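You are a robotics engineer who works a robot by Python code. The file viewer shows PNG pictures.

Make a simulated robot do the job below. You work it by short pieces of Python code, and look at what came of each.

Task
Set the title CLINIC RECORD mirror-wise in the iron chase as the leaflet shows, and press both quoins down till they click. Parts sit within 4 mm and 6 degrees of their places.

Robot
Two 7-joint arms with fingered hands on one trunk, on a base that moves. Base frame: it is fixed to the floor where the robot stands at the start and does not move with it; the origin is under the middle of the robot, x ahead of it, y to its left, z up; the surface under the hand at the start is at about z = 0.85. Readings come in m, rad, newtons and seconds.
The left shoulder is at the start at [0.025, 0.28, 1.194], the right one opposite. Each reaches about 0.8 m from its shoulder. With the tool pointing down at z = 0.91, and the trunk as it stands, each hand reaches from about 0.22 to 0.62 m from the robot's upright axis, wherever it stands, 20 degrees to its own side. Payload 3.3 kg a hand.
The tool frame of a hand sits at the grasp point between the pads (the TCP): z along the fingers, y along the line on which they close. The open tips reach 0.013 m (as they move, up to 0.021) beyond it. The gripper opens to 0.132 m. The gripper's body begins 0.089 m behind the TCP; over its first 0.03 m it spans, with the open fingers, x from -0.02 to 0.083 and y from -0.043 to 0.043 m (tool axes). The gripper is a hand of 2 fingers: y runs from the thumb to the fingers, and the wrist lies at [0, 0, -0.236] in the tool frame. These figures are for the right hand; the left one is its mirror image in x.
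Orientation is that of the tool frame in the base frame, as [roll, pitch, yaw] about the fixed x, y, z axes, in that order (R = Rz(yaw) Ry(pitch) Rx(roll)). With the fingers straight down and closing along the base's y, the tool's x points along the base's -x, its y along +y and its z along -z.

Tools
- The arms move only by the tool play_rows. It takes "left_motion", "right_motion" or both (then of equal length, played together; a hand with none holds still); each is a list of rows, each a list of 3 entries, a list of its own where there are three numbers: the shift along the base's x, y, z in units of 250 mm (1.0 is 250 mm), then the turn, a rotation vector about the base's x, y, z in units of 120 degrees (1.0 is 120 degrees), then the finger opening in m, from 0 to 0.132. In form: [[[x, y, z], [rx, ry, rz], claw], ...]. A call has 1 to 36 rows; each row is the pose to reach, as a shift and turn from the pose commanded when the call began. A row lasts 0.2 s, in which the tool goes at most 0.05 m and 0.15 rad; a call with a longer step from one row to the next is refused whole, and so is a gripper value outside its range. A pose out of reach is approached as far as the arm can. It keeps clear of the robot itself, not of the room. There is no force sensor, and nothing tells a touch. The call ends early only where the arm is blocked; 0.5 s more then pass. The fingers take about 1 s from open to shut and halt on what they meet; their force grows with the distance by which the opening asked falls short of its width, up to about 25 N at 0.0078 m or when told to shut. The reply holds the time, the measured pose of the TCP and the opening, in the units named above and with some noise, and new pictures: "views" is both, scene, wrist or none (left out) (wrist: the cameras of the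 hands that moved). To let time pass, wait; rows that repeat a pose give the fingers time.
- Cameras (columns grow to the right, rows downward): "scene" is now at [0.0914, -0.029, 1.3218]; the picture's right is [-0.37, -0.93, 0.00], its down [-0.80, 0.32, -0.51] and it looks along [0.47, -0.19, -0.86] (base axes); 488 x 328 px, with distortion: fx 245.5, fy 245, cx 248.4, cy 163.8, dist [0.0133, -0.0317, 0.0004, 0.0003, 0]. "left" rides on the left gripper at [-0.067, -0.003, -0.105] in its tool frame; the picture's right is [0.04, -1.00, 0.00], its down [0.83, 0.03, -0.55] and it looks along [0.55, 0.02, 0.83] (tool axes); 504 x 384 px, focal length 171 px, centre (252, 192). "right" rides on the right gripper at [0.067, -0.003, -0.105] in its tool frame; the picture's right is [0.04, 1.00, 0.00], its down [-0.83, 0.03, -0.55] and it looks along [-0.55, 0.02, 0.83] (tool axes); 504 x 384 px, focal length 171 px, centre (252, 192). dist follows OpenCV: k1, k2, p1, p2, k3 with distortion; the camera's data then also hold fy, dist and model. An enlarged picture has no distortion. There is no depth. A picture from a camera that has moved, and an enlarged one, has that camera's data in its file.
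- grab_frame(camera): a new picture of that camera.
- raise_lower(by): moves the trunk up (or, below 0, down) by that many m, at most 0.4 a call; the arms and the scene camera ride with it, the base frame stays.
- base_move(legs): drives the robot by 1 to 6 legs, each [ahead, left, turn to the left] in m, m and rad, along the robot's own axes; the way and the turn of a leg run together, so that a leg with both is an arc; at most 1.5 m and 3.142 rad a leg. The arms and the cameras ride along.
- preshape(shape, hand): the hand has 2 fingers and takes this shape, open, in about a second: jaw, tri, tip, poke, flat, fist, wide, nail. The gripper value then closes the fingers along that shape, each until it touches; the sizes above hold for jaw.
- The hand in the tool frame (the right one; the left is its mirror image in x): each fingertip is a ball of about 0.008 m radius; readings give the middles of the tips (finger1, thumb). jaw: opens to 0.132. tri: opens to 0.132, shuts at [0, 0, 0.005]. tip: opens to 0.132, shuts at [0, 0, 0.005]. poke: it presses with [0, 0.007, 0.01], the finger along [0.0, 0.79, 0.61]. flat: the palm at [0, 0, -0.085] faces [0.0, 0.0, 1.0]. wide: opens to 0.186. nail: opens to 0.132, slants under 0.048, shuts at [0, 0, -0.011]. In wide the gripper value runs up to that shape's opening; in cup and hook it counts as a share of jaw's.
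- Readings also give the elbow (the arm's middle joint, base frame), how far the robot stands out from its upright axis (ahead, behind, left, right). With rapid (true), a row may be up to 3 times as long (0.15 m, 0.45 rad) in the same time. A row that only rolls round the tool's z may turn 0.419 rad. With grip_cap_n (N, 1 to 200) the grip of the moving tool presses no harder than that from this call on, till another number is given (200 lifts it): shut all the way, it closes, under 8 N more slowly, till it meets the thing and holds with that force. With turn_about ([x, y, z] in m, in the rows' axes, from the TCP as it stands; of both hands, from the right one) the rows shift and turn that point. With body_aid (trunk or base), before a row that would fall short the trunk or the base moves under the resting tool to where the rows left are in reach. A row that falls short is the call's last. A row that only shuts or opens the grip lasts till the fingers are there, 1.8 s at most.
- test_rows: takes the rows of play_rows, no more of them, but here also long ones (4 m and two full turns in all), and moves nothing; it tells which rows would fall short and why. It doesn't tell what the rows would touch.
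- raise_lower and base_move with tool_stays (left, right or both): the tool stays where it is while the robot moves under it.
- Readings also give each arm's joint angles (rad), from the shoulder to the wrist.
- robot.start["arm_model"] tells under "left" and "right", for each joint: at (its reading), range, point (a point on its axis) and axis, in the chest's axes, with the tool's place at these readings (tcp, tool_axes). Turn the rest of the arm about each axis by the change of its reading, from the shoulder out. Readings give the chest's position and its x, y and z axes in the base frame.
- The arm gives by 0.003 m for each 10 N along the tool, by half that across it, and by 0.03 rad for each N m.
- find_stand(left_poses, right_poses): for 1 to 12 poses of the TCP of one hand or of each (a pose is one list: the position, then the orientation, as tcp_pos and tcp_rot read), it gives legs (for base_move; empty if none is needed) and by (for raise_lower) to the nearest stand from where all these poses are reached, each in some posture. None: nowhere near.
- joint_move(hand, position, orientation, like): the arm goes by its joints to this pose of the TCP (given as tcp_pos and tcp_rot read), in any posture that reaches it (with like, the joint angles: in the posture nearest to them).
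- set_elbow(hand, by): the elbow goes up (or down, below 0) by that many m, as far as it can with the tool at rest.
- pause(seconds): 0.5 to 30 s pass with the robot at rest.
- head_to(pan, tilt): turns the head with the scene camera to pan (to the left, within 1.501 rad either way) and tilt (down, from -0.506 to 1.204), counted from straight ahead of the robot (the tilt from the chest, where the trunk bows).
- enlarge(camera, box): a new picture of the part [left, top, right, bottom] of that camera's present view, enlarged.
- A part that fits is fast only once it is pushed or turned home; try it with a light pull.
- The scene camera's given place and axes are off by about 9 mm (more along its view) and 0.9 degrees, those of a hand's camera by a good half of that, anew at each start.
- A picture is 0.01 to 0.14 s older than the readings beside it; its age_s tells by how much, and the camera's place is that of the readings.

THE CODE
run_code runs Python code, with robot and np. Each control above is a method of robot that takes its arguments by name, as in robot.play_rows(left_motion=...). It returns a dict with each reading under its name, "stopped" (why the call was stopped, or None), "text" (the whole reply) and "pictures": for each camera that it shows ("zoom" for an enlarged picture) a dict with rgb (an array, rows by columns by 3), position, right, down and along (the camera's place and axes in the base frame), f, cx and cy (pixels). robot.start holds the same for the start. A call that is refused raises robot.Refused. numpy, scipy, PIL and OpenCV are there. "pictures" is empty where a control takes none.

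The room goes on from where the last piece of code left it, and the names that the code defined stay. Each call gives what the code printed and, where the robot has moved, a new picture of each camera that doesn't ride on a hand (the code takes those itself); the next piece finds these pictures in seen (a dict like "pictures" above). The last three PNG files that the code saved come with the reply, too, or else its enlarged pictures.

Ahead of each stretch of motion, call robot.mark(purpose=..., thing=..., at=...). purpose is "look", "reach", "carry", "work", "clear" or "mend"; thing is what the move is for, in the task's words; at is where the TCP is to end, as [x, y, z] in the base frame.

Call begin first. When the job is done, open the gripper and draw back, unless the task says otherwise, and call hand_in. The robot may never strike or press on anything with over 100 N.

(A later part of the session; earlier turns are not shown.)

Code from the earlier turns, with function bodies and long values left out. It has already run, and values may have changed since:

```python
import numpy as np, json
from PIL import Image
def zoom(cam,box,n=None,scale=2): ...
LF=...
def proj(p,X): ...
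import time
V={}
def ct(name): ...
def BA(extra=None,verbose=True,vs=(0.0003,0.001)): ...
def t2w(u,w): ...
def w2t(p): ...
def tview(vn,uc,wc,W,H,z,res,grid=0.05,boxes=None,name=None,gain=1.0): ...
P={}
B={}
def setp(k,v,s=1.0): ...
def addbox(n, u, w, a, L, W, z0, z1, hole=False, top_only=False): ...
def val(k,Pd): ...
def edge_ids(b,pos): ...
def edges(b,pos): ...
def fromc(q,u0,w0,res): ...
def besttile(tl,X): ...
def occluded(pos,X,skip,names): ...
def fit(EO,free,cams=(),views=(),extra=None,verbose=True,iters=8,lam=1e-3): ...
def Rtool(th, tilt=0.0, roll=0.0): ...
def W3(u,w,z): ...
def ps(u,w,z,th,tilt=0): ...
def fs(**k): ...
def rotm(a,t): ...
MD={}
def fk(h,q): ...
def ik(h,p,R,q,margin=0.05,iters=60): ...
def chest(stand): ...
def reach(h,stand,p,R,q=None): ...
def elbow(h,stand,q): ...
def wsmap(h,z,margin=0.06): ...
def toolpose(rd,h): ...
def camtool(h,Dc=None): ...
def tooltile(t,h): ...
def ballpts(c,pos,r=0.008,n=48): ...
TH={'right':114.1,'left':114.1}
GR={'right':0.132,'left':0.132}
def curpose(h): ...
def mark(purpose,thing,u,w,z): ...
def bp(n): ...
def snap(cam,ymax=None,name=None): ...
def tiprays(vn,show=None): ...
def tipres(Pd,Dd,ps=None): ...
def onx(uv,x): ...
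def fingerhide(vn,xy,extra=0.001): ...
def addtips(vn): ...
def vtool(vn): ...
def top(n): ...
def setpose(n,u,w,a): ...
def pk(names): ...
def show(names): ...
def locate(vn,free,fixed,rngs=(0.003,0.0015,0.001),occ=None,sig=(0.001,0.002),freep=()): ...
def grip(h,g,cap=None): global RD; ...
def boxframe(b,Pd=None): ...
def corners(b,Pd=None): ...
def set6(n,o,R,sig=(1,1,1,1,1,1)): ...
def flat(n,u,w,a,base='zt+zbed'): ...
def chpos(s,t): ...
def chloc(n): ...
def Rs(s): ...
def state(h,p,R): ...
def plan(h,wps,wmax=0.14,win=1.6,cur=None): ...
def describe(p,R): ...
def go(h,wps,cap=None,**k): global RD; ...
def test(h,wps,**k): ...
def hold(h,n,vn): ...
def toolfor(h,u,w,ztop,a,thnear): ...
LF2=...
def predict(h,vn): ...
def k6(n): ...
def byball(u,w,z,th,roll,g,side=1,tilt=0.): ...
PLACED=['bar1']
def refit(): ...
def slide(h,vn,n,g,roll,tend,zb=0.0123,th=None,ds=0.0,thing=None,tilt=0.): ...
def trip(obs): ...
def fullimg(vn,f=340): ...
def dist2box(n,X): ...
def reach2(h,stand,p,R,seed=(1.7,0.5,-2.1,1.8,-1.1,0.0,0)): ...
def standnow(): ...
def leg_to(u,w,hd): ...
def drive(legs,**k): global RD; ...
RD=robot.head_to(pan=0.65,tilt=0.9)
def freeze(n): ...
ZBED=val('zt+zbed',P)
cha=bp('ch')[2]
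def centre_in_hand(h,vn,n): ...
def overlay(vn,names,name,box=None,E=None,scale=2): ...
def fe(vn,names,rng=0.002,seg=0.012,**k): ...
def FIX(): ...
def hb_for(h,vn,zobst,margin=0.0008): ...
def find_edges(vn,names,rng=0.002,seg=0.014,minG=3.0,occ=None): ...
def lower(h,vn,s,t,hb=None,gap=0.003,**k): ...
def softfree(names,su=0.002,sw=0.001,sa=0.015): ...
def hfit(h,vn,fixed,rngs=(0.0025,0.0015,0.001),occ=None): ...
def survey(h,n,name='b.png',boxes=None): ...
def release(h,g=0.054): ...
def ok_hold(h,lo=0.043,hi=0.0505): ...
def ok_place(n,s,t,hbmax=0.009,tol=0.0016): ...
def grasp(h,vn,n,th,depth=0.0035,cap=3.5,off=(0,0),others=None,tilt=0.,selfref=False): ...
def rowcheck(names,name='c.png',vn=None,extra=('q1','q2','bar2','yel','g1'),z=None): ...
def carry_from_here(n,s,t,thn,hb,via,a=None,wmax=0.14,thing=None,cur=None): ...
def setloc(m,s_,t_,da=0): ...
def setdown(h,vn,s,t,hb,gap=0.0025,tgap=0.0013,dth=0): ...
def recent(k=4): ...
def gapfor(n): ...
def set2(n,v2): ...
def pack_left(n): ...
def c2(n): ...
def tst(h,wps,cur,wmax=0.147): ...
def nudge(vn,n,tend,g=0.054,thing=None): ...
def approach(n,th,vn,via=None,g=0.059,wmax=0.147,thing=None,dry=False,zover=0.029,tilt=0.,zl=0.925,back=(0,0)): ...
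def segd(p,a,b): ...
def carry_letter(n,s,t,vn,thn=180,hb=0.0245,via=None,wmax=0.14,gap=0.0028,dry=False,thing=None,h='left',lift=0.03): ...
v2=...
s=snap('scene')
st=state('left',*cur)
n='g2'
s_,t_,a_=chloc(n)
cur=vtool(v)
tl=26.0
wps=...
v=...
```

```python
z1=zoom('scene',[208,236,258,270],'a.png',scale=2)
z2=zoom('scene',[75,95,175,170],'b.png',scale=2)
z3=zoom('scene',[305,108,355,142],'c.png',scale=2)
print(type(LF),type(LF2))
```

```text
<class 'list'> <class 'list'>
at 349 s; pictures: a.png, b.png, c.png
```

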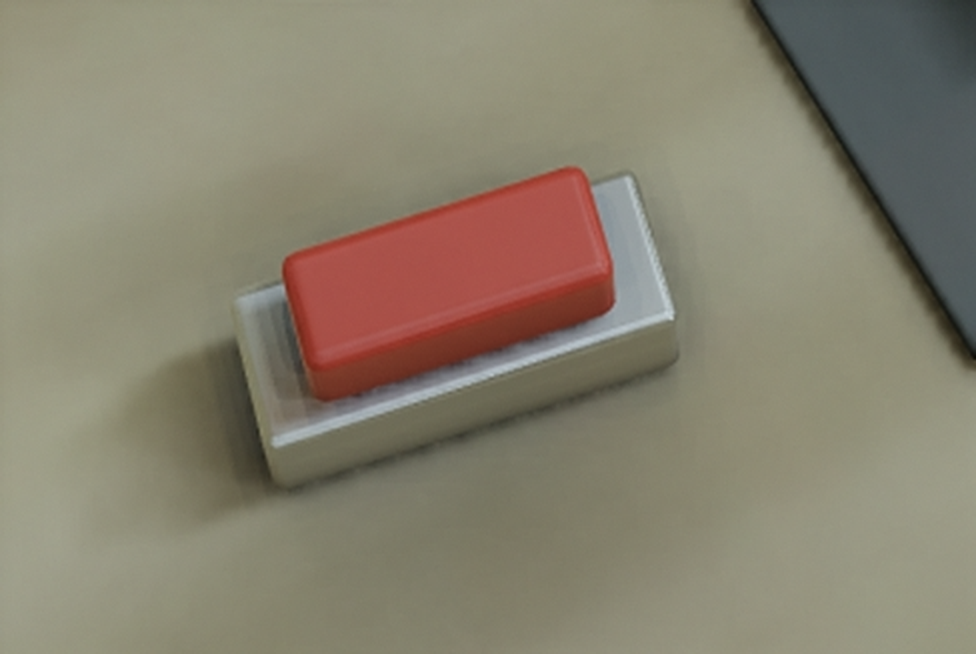

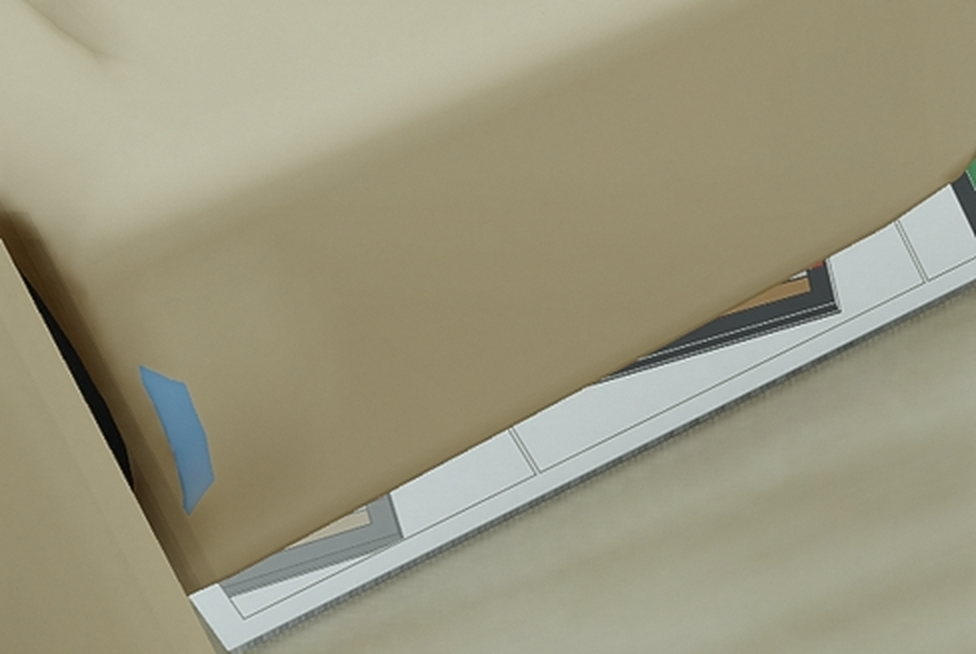

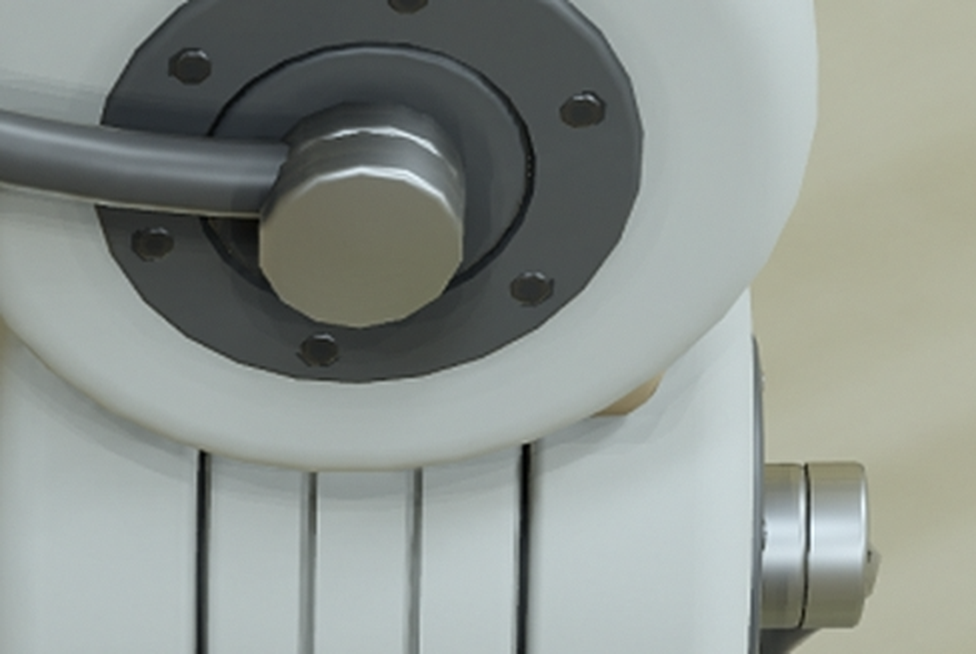

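```python
cands=[]
for qn in ('q1','q2'):
    X=corners(B[qn]); X=np.vstack([X,X+[0,0,0.015]])
    for k in V:
        try: ts=ct(k)
        except Exception as e: continue
        bt=besttile(ts,X)
        if not bt: continue
        t=bt[1]; uv,d=proj(t,X)
        if (d<=0).any(): continue
        dv=X.mean(0)-t['position']; el=np.degrees(np.arcsin(-dv[2]/np.linalg.norm(dv)))
        cands.append((qn,k,round(float(np.ptp(uv,axis=0).max())),round(float(el)),round(float(np.linalg.norm(dv)),2),t,uv))
cands.sort(key=lambda c:c[4])
print([c[:5] for c in cands[:40]])
def crop(c,sz=400):
    t,uv=c[5],c[6]; m=uv.mean(0); r=np.ptp(uv,axis=0).max()*0.65
    return Image.fromarray(t['rgb']).crop((int(m[0]-r),int(m[1]-r),int(m[0]+r),int(m[1]+r))).resize((sz,sz),Image.LANCZOS)
sel=[c for c in cands if c[0]=='q1'][:6]+[c for c in cands if c[0]=='q2'][:6]
im=Image.new('RGB',(1600,1200))
for i,c in enumerate(sel): im.paste(crop(c),(400*(i%4),400*(i//4)))
im.save('a.png'); print([c[:5] for c in sel])
print(len(LF),len(LF2),type(LF[0]),type(LF2[0]))
```

```text
[('q1', 'R15', 174, 32, 0.26), ('q1', 'R17', 200, 29, 0.26), ('q2', 'L54', 200, 29, 0.27), ('q2', 'L55', 218, 24, 0.27), ('q2', 'L113', 175, 19, 0.3), ('q2', 'L114', 180, 16, 0.3), ('q2', 'L116', 177, 16, 0.3), ('q2', 'L117', 178, 16, 0.3), ('q2', 'L105', 202, 27, 0.31), ('q2', 'L106', 222, 23, 0.31), ('q2', 'L107', 221, 23, 0.31), ('q2', 'L108', 186, 23, 0.31), ('q2', 'L119', 161, 15, 0.31), ('q2', 'L43', 165, 22, 0.32), ('q2', 'L44', 165, 22, 0.32), ('q1', 'L21', 147, 19, 0.33), ('q2', 'L42', 155, 26, 0.33), ('q2', 'L63', 254, 19, 0.33), ('q2', 'L100', 203, 22, 0.33), ('q2', 'L101', 204, 22, 0.33), ('q1', 'L20', 136, 24, 0.34), ('q2', 'L37', 147, 25, 0.34), ('q2', 'L38', 157, 21, 0.34), ('q2', 'L39', 157, 21, 0.34), ('q2', 'L92',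 220, 27, 0.34), ('q2', 'L96', 208, 23, 0.34), ('q2', 'L99', 186, 26, 0.34), ('q2', 'L102', 173, 21, 0.34), ('q1', 'R9', 144, 20, 0.35), ('q1', 'R7', 136, 23, 0.36), ('q2', 'L32', 141, 23, 0.36), ('q2', 'L33', 147, 20, 0.36), ('q2', 'L34', 149, 20, 0.36), ('q2', 'L61', 186, 17, 0.36), ('q2', 'L59', 167, 22, 0.37), ('q1', 'L85', 141, 17, 0.38), ('q2', 'L27', 131, 21, 0.38), ('q2', 'L29', 140, 18, 0.38), ('q2', 'L87', 169, 19, 0.38), ('q2', 'L88', 169, 19, 0.38)]
[('q1', 'R15', 174, 32, 0.26), ('q1', 'R17', 200, 29, 0.26), ('q1', 'L21', 147, 19, 0.33), ('q1', 'L20', 136, 24, 0.34), ('q1', 'R9', 144, 20, 0.35), ('q1', 'R7', 136, 23, 0.36), ('q2', 'L54', 200, 29, 0.27), ('q2', 'L55', 218, 24, 0.27), ('q2', 'L113', 175, 19, 0.3), ('q2', 'L114', 180, 16, 0.3), ('q2', 'L116', 177, 16, 0.3), ('q2', 'L117', 178, 16, 0.3)]
6 4 <class 'dict'> <class 'dict'>
at 349 s; pictures: a.png
```

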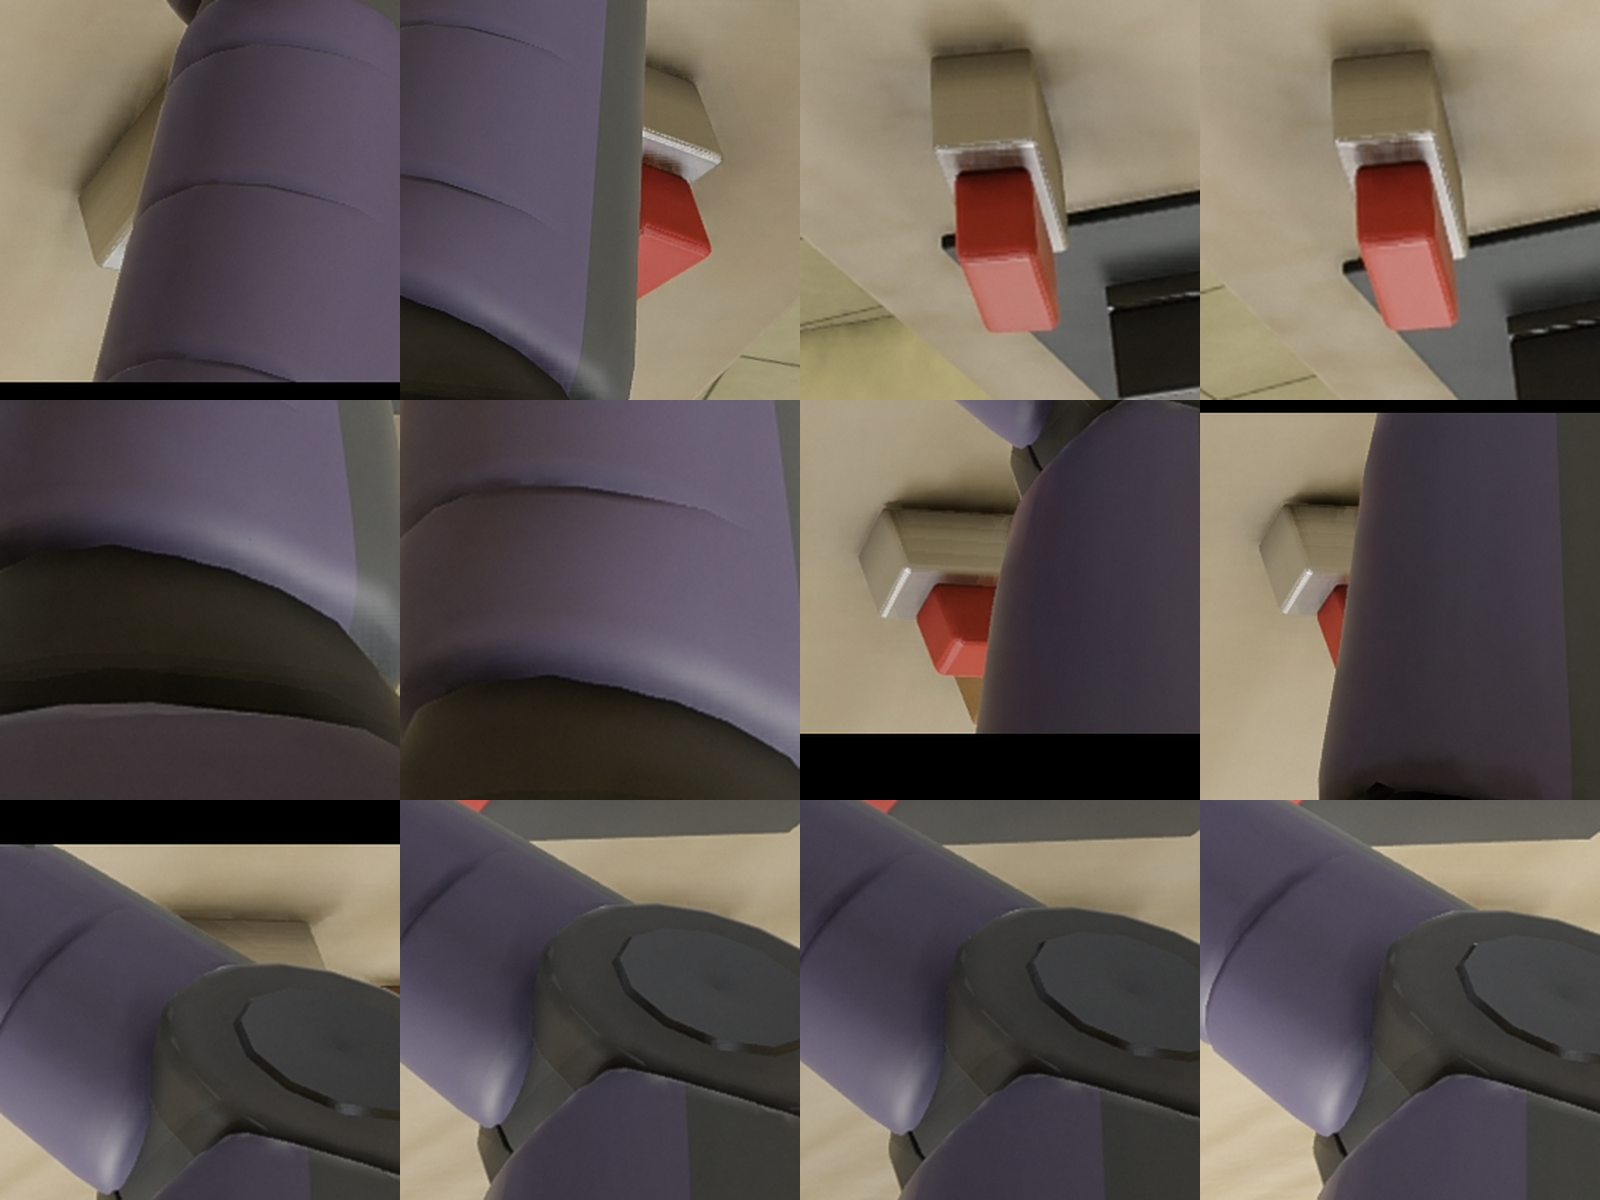

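```python
im=Image.new('RGB',(1950,1310))
for i,t in enumerate(LF2[:4]): im.paste(Image.fromarray(t['rgb']).resize((975,655),Image.LANCZOS),(975*(i%2),655*(i//2)))
im.save('a.png')
im=Image.new('RGB',(1950,1310))
for i,t in enumerate(LF[2:6]): im.paste(Image.fromarray(t['rgb']).resize((975,655),Image.LANCZOS),(975*(i%2),655*(i//2)))
im.save('b.png')
```

```text
at 349 s; pictures: a.png, b.png
```

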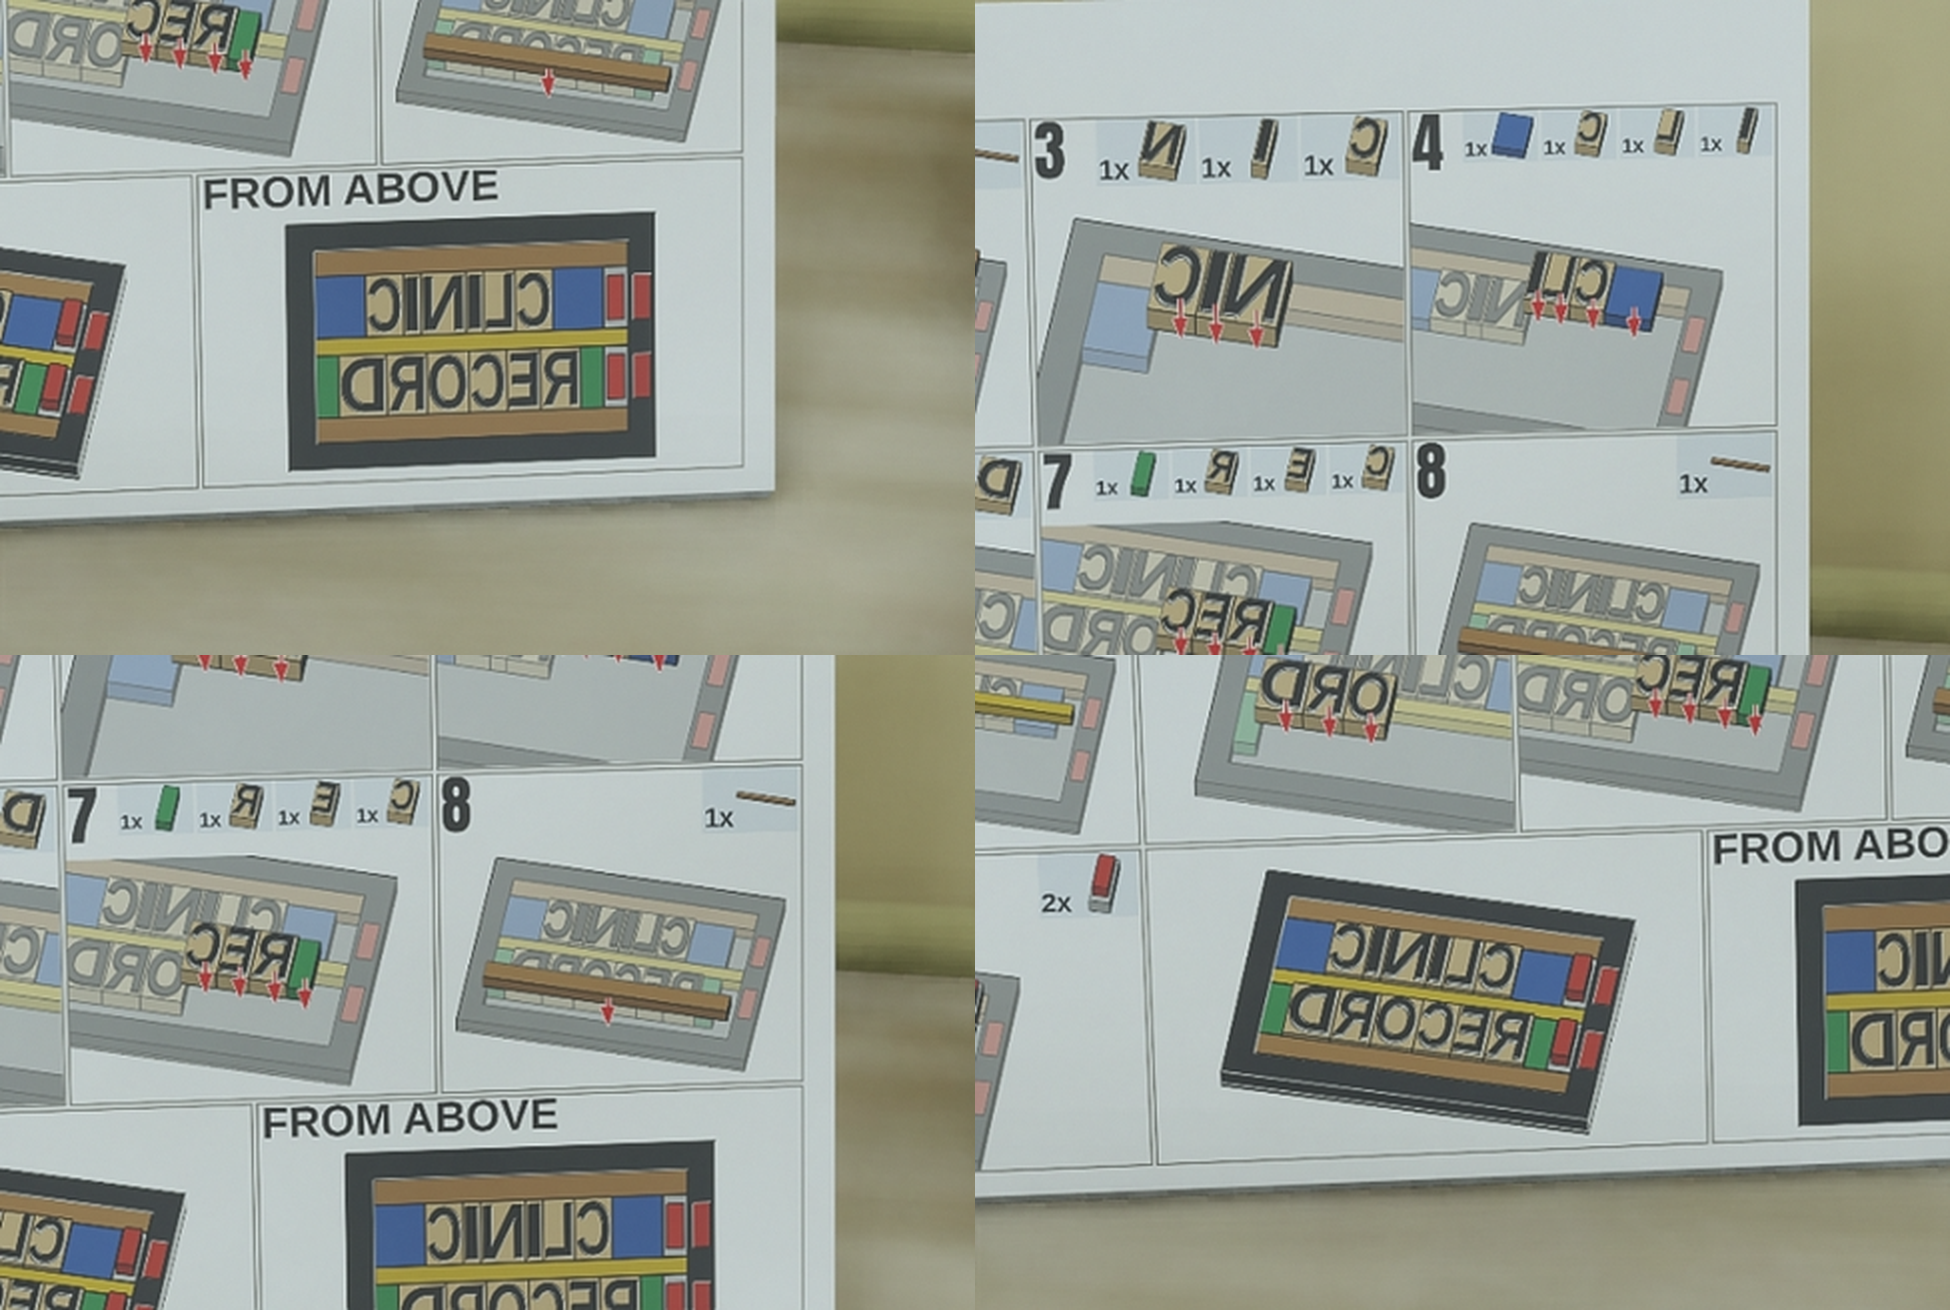

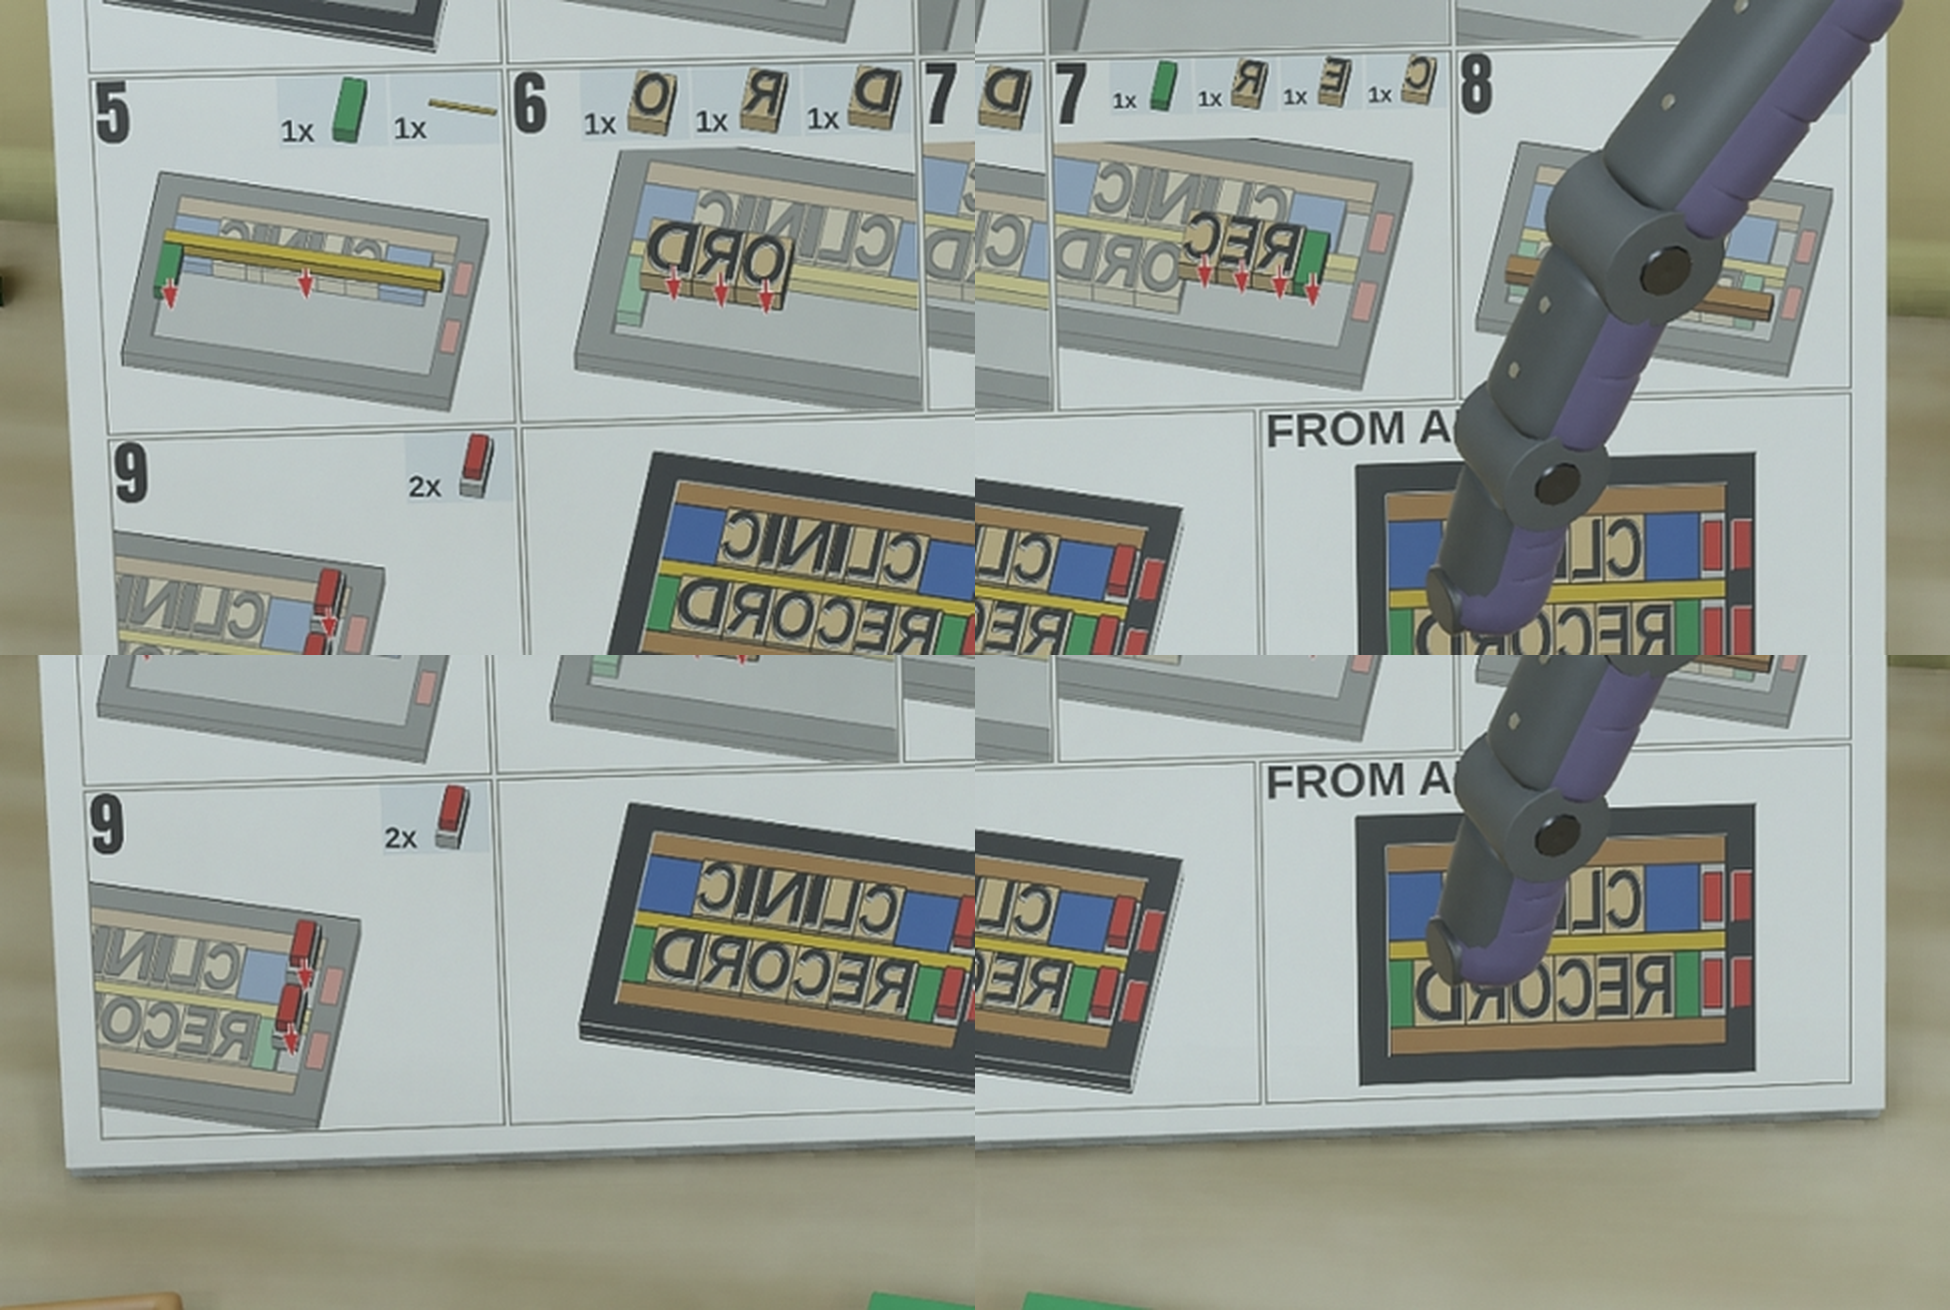

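```python
def feas(h,st_,u,w,z,th,tl=0.,ro=0.,by=0.08,mg=0.12):
    m=MD[h]; c,Rc=chest((*st_,by)); p=Rc.T@(W3(u,w,z)-c); R=Rc.T@Rtool(np.radians(th),np.radians(tl),np.radians(ro)); best=(None,9)
    for seed in ((1.65,0.2,-2,1.7,-1.2,0,0),(1.9,1.2,-2.1,1.5,-1.2,0,0)):
        s=np.array(seed,float); rg=m['rg'].copy(); m['rg'][6]=[-99,99]; m['rg'][3,0]=0.4
        Rx=fk(h,s)[1]; yv=Rx.T@R[:,1]; s[6]+=np.arctan2(-yv[0],yv[1])*np.sign(m['ax'][6]@m['R'][:,2])
        q,e=ik(h,p,R,s,margin=mg,iters=40); m['rg']=rg; q[6]=(q[6]+np.pi)%(2*np.pi)-np.pi
        if e<best[1]: best=(q,e)
        if e==0: break
    return best
def tl_for(h,st_,pick,place,dth,tls=(0,8,-8,15,-15,22,-22,28,-28)):
    for tl in tls:
        q,e=feas(h,st_,*pick,tl)
        if e>0 or abs(q[6])>2.85: continue
        q2,e2=feas(h,st_,*place,pick[3]+dth,tl)
        if e2==0 and abs(q2[6])<2.85 and abs(q2[6]-q[6])<3.3: return tl
    return None
import itertools
t0=time.time()
for st_ in itertools.product((0.12,0.17,0.22,0.27),(-0.02,),(-10,-5,0,5,10)):
    r=dict(bar90=tl_for('right',st_,(0.4661,0.5615,0.867,90),(0.183,0.243,0.891),90),bar270=tl_for('right',st_,(0.4661,0.5615,0.867,270),(0.183,0.243,0.891),-90),
      Lq1s1=tl_for('left',st_,(-0.047,0.2186,0.88,256.8),(0.299,0.3435,0.887),-76.8),Lq1s2=tl_for('left',st_,(-0.047,0.2186,0.88,256.8),(0.299,0.28,0.887),-76.8),
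      Rq1=tl_for('right',st_,(-0.047,0.2186,0.88,76.8),(0.299,0.28,0.887),103.2),Rq2=tl_for('right',st_,(0.4238,0.4307,0.88,172.2),(0.299,0.3435,0.887),7.8))
    print(st_,r)
print(time.time()-t0)
```

```text
(0.12, -0.02, -10) {'bar90': -28, 'bar270': None, 'Lq1s1': None, 'Lq1s2': None, 'Rq1': None, 'Rq2': 0}
(0.12, -0.02, -5) {'bar90': -22, 'bar270': None, 'Lq1s1': None, 'Lq1s2': None, 'Rq1': None, 'Rq2': 0}
(0.12, -0.02, 0) {'bar90': -15, 'bar270': None, 'Lq1s1': None, 'Lq1s2': None, 'Rq1': None, 'Rq2': 0}
(0.12, -0.02, 5) {'bar90': -8, 'bar270': 8, 'Lq1s1': None, 'Lq1s2': None, 'Rq1': None, 'Rq2': 0}
(0.12, -0.02, 10) {'bar90': -8, 'bar270': 8, 'Lq1s1': None, 'Lq1s2': None, 'Rq1': None, 'Rq2': 0}
(0.17, -0.02, -10) {'bar90': -28, 'bar270': None, 'Lq1s1': None, 'Lq1s2': None, 'Rq1': None, 'Rq2': 0}
(0.17, -0.02, -5) {'bar90': -22, 'bar270': None, 'Lq1s1': None, 'Lq1s2': None, 'Rq1': None, 'Rq2': 0}
(0.17, -0.02, 0) {'bar90': -15, 'bar270': None, 'Lq1s1': None, 'Lq1s2': None, 'Rq1': None, 'Rq2': 0}
(0.17, -0.02, 5) {'bar90': -8, 'bar270': 8, 'Lq1s1': None, 'Lq1s2': None, 'Rq1': None, 'Rq2': 0}
(0.17, -0.02, 10) {'bar90': -8, 'bar270': 8, 'Lq1s1': None, 'Lq1s2': None, 'Rq1': None, 'Rq2': 0}
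(0.22, -0.02, -10) {'bar90': -28, 'bar270': None, 'Lq1s1': None, 'Lq1s2': None, 'Rq1': None, 'Rq2': 0}
(0.22, -0.02, -5) {'bar90': -22, 'bar270': None, 'Lq1s1': None, 'Lq1s2': None, 'Rq1': None, 'Rq2': 0}
(0.22, -0.02, 0) {'bar90': -15, 'bar270': None, 'Lq1s1': None, 'Lq1s2': None, 'Rq1': None, 'Rq2': 0}
(0.22, -0.02, 5) {'bar90': -8, 'bar270': None, 'Lq1s1': None, 'Lq1s2': None, 'Rq1': None, 'Rq2': 0}
(0.22, -0.02, 10) {'bar90': -8, 'bar270': None, 'Lq1s1': None, 'Lq1s2': None, 'Rq1': None, 'Rq2': 0}
(0.27, -0.02, -10) {'bar90': -28, 'bar270': None, 'Lq1s1': None, 'Lq1s2': None, 'Rq1': None, 'Rq2': -8}
(0.27, -0.02, -5) {'bar90': -22, 'bar270': None, 'Lq1s1': None, 'Lq1s2': None, 'Rq1': None, 'Rq2': 0}
(0.27, -0.02, 0) {'bar90': -15, 'bar270': None, 'Lq1s1': None, 'Lq1s2': None, 'Rq1': None, 'Rq2': 0}
(0.27, -0.02, 5) {'bar90': -8, 'bar270': None, 'Lq1s1': None, 'Lq1s2': 8, 'Rq1': None, 'Rq2': 0}
(0.27, -0.02, 10) {'bar90': -8, 'bar270': None, 'Lq1s1': None, 'Lq1s2': 15, 'Rq1': None, 'Rq2': 0}
74.45033144950867
at 349 s; pictures: none, as the robot has not moved
```

```python
t0=time.time()
for st_ in [(0.17,-0.02,0),(0.2,-0.02,0),(0.24,-0.02,0),(0.2,-0.02,4),(0.24,-0.02,4),(0.27,-0.02,4),(0.24,-0.02,8)]:
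    print(st_)
    for nm,h,a_ in [('q1pick',"left",(-0.047,0.2186,0.88,76.8,10)),('q1pick',"left",(-0.047,0.2186,0.88,76.8,20)),('s1',"left",(0.299,0.3435,0.887,180,10)),('s1',"left",(0.299,0.3435,0.887,180,20)),('s2',"left",(0.299,0.28,0.887,180,10)),('s2',"left",(0.299,0.28,0.887,180,20)),
        ('barpick','right',(0.4661,0.5615,0.867,90,-12)),('barplace','right',(0.183,0.243,0.891,180,-12)),('q2','right',(0.4238,0.4307,0.88,172.2,0)),('Rs1','right',(0.299,0.3435,0.887,180,0)),('Rs2','right',(0.299,0.28,0.887,180,0))]:
        q,e=feas(h,st_,*a_,mg=0.08); print('   ',nm,a_[-1],'e %.3f'%e,np.round(q,2))
print(time.time()-t0)
```

```text
(0.17, -0.02, 0)
    q1pick 10 e 0.000 [ 1.59  0.47 -2.02  2.14 -1.21 -0.07 -1.74]
    q1pick 20 e 0.000 [ 1.58  0.4  -2.02  1.93 -1.25  0.16 -1.88]
    s1 10 e 0.037 [ 1.34 -0.32 -1.57  0.98 -1.24 -0.2  -0.33]
    s1 20 e 0.003 [ 1.33 -0.32 -1.61  0.92 -1.11 -0.1  -0.39]
    s2 10 e 0.028 [ 1.32 -0.32 -1.62  1.21 -1.28 -0.24 -0.1 ]
    s2 20 e 0.000 [ 1.47 -0.3  -1.87  1.32 -0.94 -0.07  0.04]
    barpick -12 e 0.000 [ 1.48  0.12 -2.32  0.48 -0.85  0.47  0.66]
    barplace -12 e 0.000 [ 1.53  0.03 -1.87  1.91 -1.1  -0.22  0.26]
    q2 0 e 0.000 [ 1.65  0.38 -2.11  1.31 -1.07  0.18 -0.47]
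    Rs1 0 e 0.000 [ 1.63  0.18 -1.98  1.65 -1.16  0.   -0.1 ]
    Rs2 0 e 0.000 [ 1.61  0.2  -1.96  1.94 -1.2  -0.12  0.14]
(0.2, -0.02, 0)
    q1pick 10 e 0.000 [ 1.61  0.57 -2.05  2.17 -1.21 -0.08 -1.82]
    q1pick 20 e 0.000 [ 1.59  0.5  -2.05  1.96 -1.25  0.14 -1.94]
    s1 10 e 0.017 [ 1.36 -0.32 -1.6   0.96 -1.27 -0.16 -0.34]
    s1 20 e 0.000 [ 1.49 -0.23 -1.88  1.16 -0.92  0.07 -0.15]
    s2 10 e 0.006 [ 1.3  -0.32 -1.56  1.19 -1.36 -0.29 -0.12]
    s2 20 e 0.000 [ 1.47 -0.19 -1.86  1.46 -0.95 -0.12  0.05]
    barpick -12 e 0.000 [ 1.49  0.06 -2.34  0.48 -0.85  0.47  0.73]
    barplace -12 e 0.000 [ 1.52 -0.07 -1.86  1.8  -1.11 -0.19  0.27]
    q2 0 e 0.000 [ 1.64  0.3  -2.09  1.29 -1.09  0.18 -0.41]
    Rs1 0 e 0.000 [ 1.62  0.08 -1.97  1.58 -1.17  0.02 -0.08]
    Rs2 0 e 0.000 [ 1.6   0.1  -1.94  1.86 -1.21 -0.1   0.17]
(0.24, -0.02, 0)
    q1pick 10 e 0.000 [ 1.64  0.71 -2.1   2.19 -1.2  -0.09 -1.95]
    q1pick 20 e 0.000 [ 1.62  0.62 -2.09  1.98 -1.26  0.13 -2.05]
    s1 10 e 0.000 [ 1.55 -0.28 -1.93  1.14 -1.06  0.12 -0.11]
    s1 20 e 0.000 [ 1.49 -0.08 -1.87  1.34 -0.92  0.01 -0.14]
    s2 10 e 0.000 [ 1.54 -0.24 -1.88  1.45 -1.1  -0.05  0.12]
    s2 20 e 0.000 [ 1.48 -0.05 -1.86  1.63 -0.95 -0.16  0.05]
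    barpick -12 e 0.000 [ 1.49 -0.03 -2.45  0.48 -0.79  0.52  0.88]
    barplace -12 e 0.000 [ 1.52 -0.21 -1.85  1.65 -1.11 -0.15  0.25]
    q2 0 e 0.000 [ 1.62  0.19 -2.07  1.23 -1.1   0.19 -0.36]
    Rs1 0 e 0.000 [ 1.61 -0.05 -1.96  1.45 -1.18  0.06 -0.06]
    Rs2 0 e 0.000 [ 1.59 -0.03 -1.92  1.74 -1.22 -0.06  0.19]
(0.2, -0.02, 4)
    q1pick 10 e 0.000 [ 1.61  0.49 -2.03  2.09 -1.22 -0.04 -1.89]
    q1pick 20 e 0.000 [ 1.6   0.4  -2.04  1.87 -1.26  0.18 -2.01]
    s1 10 e 0.033 [ 1.34 -0.32 -1.58  1.   -1.25 -0.19 -0.38]
    s1 20 e 0.000 [ 1.4  -0.32 -1.74  0.97 -1.05  0.02 -0.35]
    s2 10 e 0.021 [ 1.28 -0.32 -1.56  1.21 -1.34 -0.29 -0.18]
    s2 20 e 0.000 [ 1.47 -0.27 -1.86  1.37 -0.95 -0.07 -0.02]
    barpick -12 e 0.000 [ 1.55  0.27 -2.2   0.78 -0.88  0.26  0.76]
    barplace -12 e 0.000 [ 1.53 -0.02 -1.87  1.88 -1.11 -0.23  0.35]
    q2 0 e 0.000 [ 1.66  0.42 -2.1   1.42 -1.08  0.12 -0.35]
    Rs1 0 e 0.000 [ 1.63  0.17 -1.98  1.68 -1.17 -0.01  0.  ]
    Rs2 0 e 0.000 [ 1.61  0.17 -1.95  1.95 -1.21 -0.13  0.25]
(0.24, -0.02, 4)
    q1pick 10 e 0.000 [ 1.64  0.62 -2.08  2.1  -1.21 -0.05 -2.01]
    q1pick 20 e 0.000 [ 1.62  0.52 -2.08  1.89 -1.27  0.17 -2.11]
    s1 10 e 0.007 [ 1.37 -0.32 -1.61  0.95 -1.29 -0.13 -0.4 ]
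    s1 20 e 0.000 [ 1.49 -0.18 -1.87  1.23 -0.93  0.07 -0.21]
    s2 10 e 0.000 [ 1.53 -0.31 -1.88  1.36 -1.1  -0.01  0.04]
    s2 20 e 0.000 [ 1.47 -0.13 -1.85  1.54 -0.95 -0.12 -0.02]
    barpick -12 e 0.000 [ 1.53  0.17 -2.2   0.74 -0.9   0.26  0.81]
    barplace -12 e 0.000 [ 1.53 -0.15 -1.86  1.72 -1.11 -0.18  0.33]
    q2 0 e 0.000 [ 1.64  0.31 -2.08  1.37 -1.09  0.13 -0.28]
    Rs1 0 e 0.000 [ 1.62  0.04 -1.96  1.56 -1.18  0.02  0.02]
    Rs2 0 e 0.000 [ 1.6   0.04 -1.93  1.83 -1.22 -0.09  0.27]
(0.27, -0.02, 4)
    q1pick 10 e 0.000 [ 1.66  0.72 -2.11  2.1  -1.2  -0.05 -2.11]
    q1pick 20 e 0.000 [ 1.64  0.6  -2.11  1.89 -1.27  0.16 -2.2 ]
    s1 10 e 0.000 [ 1.55 -0.26 -1.92  1.16 -1.07  0.12 -0.18]
    s1 20 e 0.000 [ 1.49 -0.07 -1.87  1.34 -0.93  0.04 -0.22]
    s2 10 e 0.000 [ 1.54 -0.21 -1.88  1.49 -1.1  -0.05  0.06]
    s2 20 e 0.000 [ 1.47 -0.02 -1.85  1.65 -0.95 -0.14 -0.02]
    barpick -12 e 0.000 [ 1.52  0.08 -2.21  0.66 -0.92  0.29  0.84]
    barplace -12 e 0.000 [ 1.52 -0.24 -1.86  1.59 -1.1  -0.14  0.31]
    q2 0 e 0.000 [ 1.63  0.23 -2.06  1.31 -1.11  0.15 -0.25]
    Rs1 0 e 0.000 [ 1.61 -0.06 -1.96  1.44 -1.19  0.06  0.02]
    Rs2 0 e 0.000 [ 1.59 -0.06 -1.92  1.72 -1.23 -0.06  0.27]
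(0.24, -0.02, 8)
    q1pick 10 e 0.000 [ 1.63  0.54 -2.06  2.01 -1.21 -0.01 -2.07]
    q1pick 20 e 0.000 [ 1.62  0.42 -2.08  1.79 -1.28  0.21 -2.18]
    s1 10 e 0.023 [ 1.35 -0.32 -1.6   0.99 -1.27 -0.15 -0.44]
    s1 20 e 0.000 [ 1.48 -0.28 -1.88  1.1  -0.93  0.13 -0.29]
    s2 10 e 0.007 [ 1.3  -0.32 -1.57  1.22 -1.37 -0.27 -0.23]
    s2 20 e 0.000 [ 1.47 -0.2  -1.85  1.45 -0.96 -0.07 -0.09]
    barpick -12 e 0.000 [ 1.57  0.34 -2.17  0.96 -0.9   0.16  0.89]
    barplace -12 e 0.000 [ 1.53 -0.09 -1.87  1.8  -1.11 -0.22  0.41]
    q2 0 e 0.000 [ 1.66  0.43 -2.09  1.5  -1.08  0.09 -0.22]
    Rs1 0 e 0.000 [ 1.62  0.12 -1.97  1.66 -1.17 -0.01  0.1 ]
    Rs2 0 e 0.000 [ 1.6   0.1  -1.94  1.91 -1.22 -0.12  0.36]
1.5596668720245361
at 349 s; pictures: none, as the robot has not moved
```

```python
setloc('Ra',195.0,108.6,-0.4); setloc('E',165.5,108.1); setloc('Ca',137.1,107.8); setloc('yel',125.3,76.1)
cur=vtool(v); st=state('left',*cur)
wps=[dict(w=st[1]-0.002,z=st[2]+0.003,v=0.004,n=1.3),dict(z=0.912,roll=5,v=0.012),dict(u=0.13,w=0.29,z=0.945,th=130,tilt=22,roll=0,g=0.046),dict(u=-0.025,w=0.25,z=0.955,th=80,tilt=17)]
if test('left',wps,cur=cur,wmax=0.147):
    mark('clear','green spacer',-0.025,0.25,0.955); go('left',wps,cur=cur,wmax=0.147)
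    mark('reach','bottom brown bar',0.466,0.5615,0.867)
    drive([leg_to(0.238,-0.02,4)],tool_stays='left')
    print(describe(*curpose('left')),RD['left_joint angles'],RD['chest position']); print(describe(*curpose('right')),RD['right_joint angles'],TH,GR)
```

```text
18 rows: every row is in reach
18 rows; stopped: None | aim [-25. 250. 955.] [80. 17.  0.] | at u -26.1 w 251.2 z 953.9 th 80.20 tilt 17.25 roll 0.36 | width 0.0461
  q [1.724, 0.812, -1.824, 2.382, -1.138, 0.112, -0.552] tips [[0.0003, 0.0314, 0.0051], [-0.0006, -0.0324, 0.0048]] t 353.6
[[0.2335779321929561, -0.3704886942215736, 1.2621888203491398]] None stand [ 0.233 -0.016  4.333] t 364.2
u -35.1 w 255.7 z 954.3 th 81.07 tilt 17.16 roll -0.11 [1.833, 0.501, -1.981, 1.941, -1.346, 0.375, -1.988] [-0.1026, -0.2076, 1.2593]
u 539.8 w 309.5 z 1019.1 th 150.21 tilt -0.02 roll -0.24 [2.201, 0.941, -2.07, 2.286, -1.349, 0.276, 0.309] {'right': np.float64(150.51943496555202), 'left': np.float64(80.0)} {'right': np.float64(0.054), 'left': np.float64(0.046)}
at 364 s; pictures: scene
```

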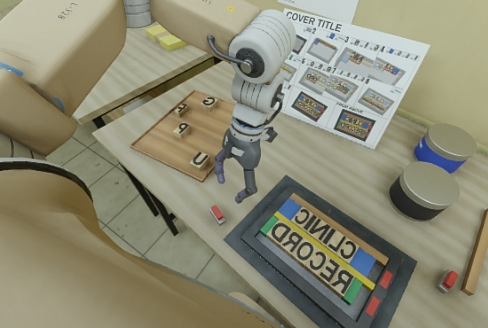

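```python
RD=robot.head_to(pan=-0.08,tilt=1.08)
s=snap('scene'); base=['ch','mat','q1','q2','bar2','bar1','bl1','bl2']
locate(s,[],base,rngs=(0.012,0.008,0.004,0.002),sig=(0.008,0.015),occ=base+PLACED)
locate(s,['bar2','q2'],['ch','mat','q1','bar1','bl1','bl2'],rngs=(0.002,0.001),sig=(0.008,0.015),occ=base+PLACED)
rowcheck(['g1','D','Rb','O','Ca','E','Ra','g2','yel'],name='c.png',extra=('q1','q2','bar2'))
tview(s,0.42,0.55,0.3,0.34,0.8655,0.0004,boxes=['bar2','q2'],name='b.png')
```

```text
S121 n 179 med 0.28 inl 0.96 dv [ 0.1 -0.5  1.1  0.2  0.4  0.2] {'ch': 39, 'mat': 40, 'q1': 9, 'q2': 10, 'bar2': 36, 'bar1': 18, 'bl1': 10, 'bl2': 10}
S121 n 179 med 0.29 inl 0.97 dv [ 0.3  0.1  1.1 -0.6  0.7  0. ] {'bar2': 36, 'q2': 10, 'ch': 41, 'mat': 40, 'q1': 9, 'bar1': 18, 'bl1': 10, 'bl2': 10}
  bar2 [466.22, 561.93, 0.13]
  q2 [423.97, 430.6, -7.59]
S122 med 0.35 {'g1': [9.7, 109.5, -0.3], 'D': [38.1, 109.4, 0.1], 'Rb': [73.1, 109.1, 0.1], 'O': [104.7, 109.2, 0.1], 'Ca': [137.1, 108.8, -0.6], 'E': [165.9, 108.8, -0.1], 'Ra': [194.8, 109.1, -0.2], 'g2': [219.9, 109.0, -0.1], 'yel': [125.1, 76.2, -89.9]}
at 366 s; pictures: scene, c.png, b.png
```

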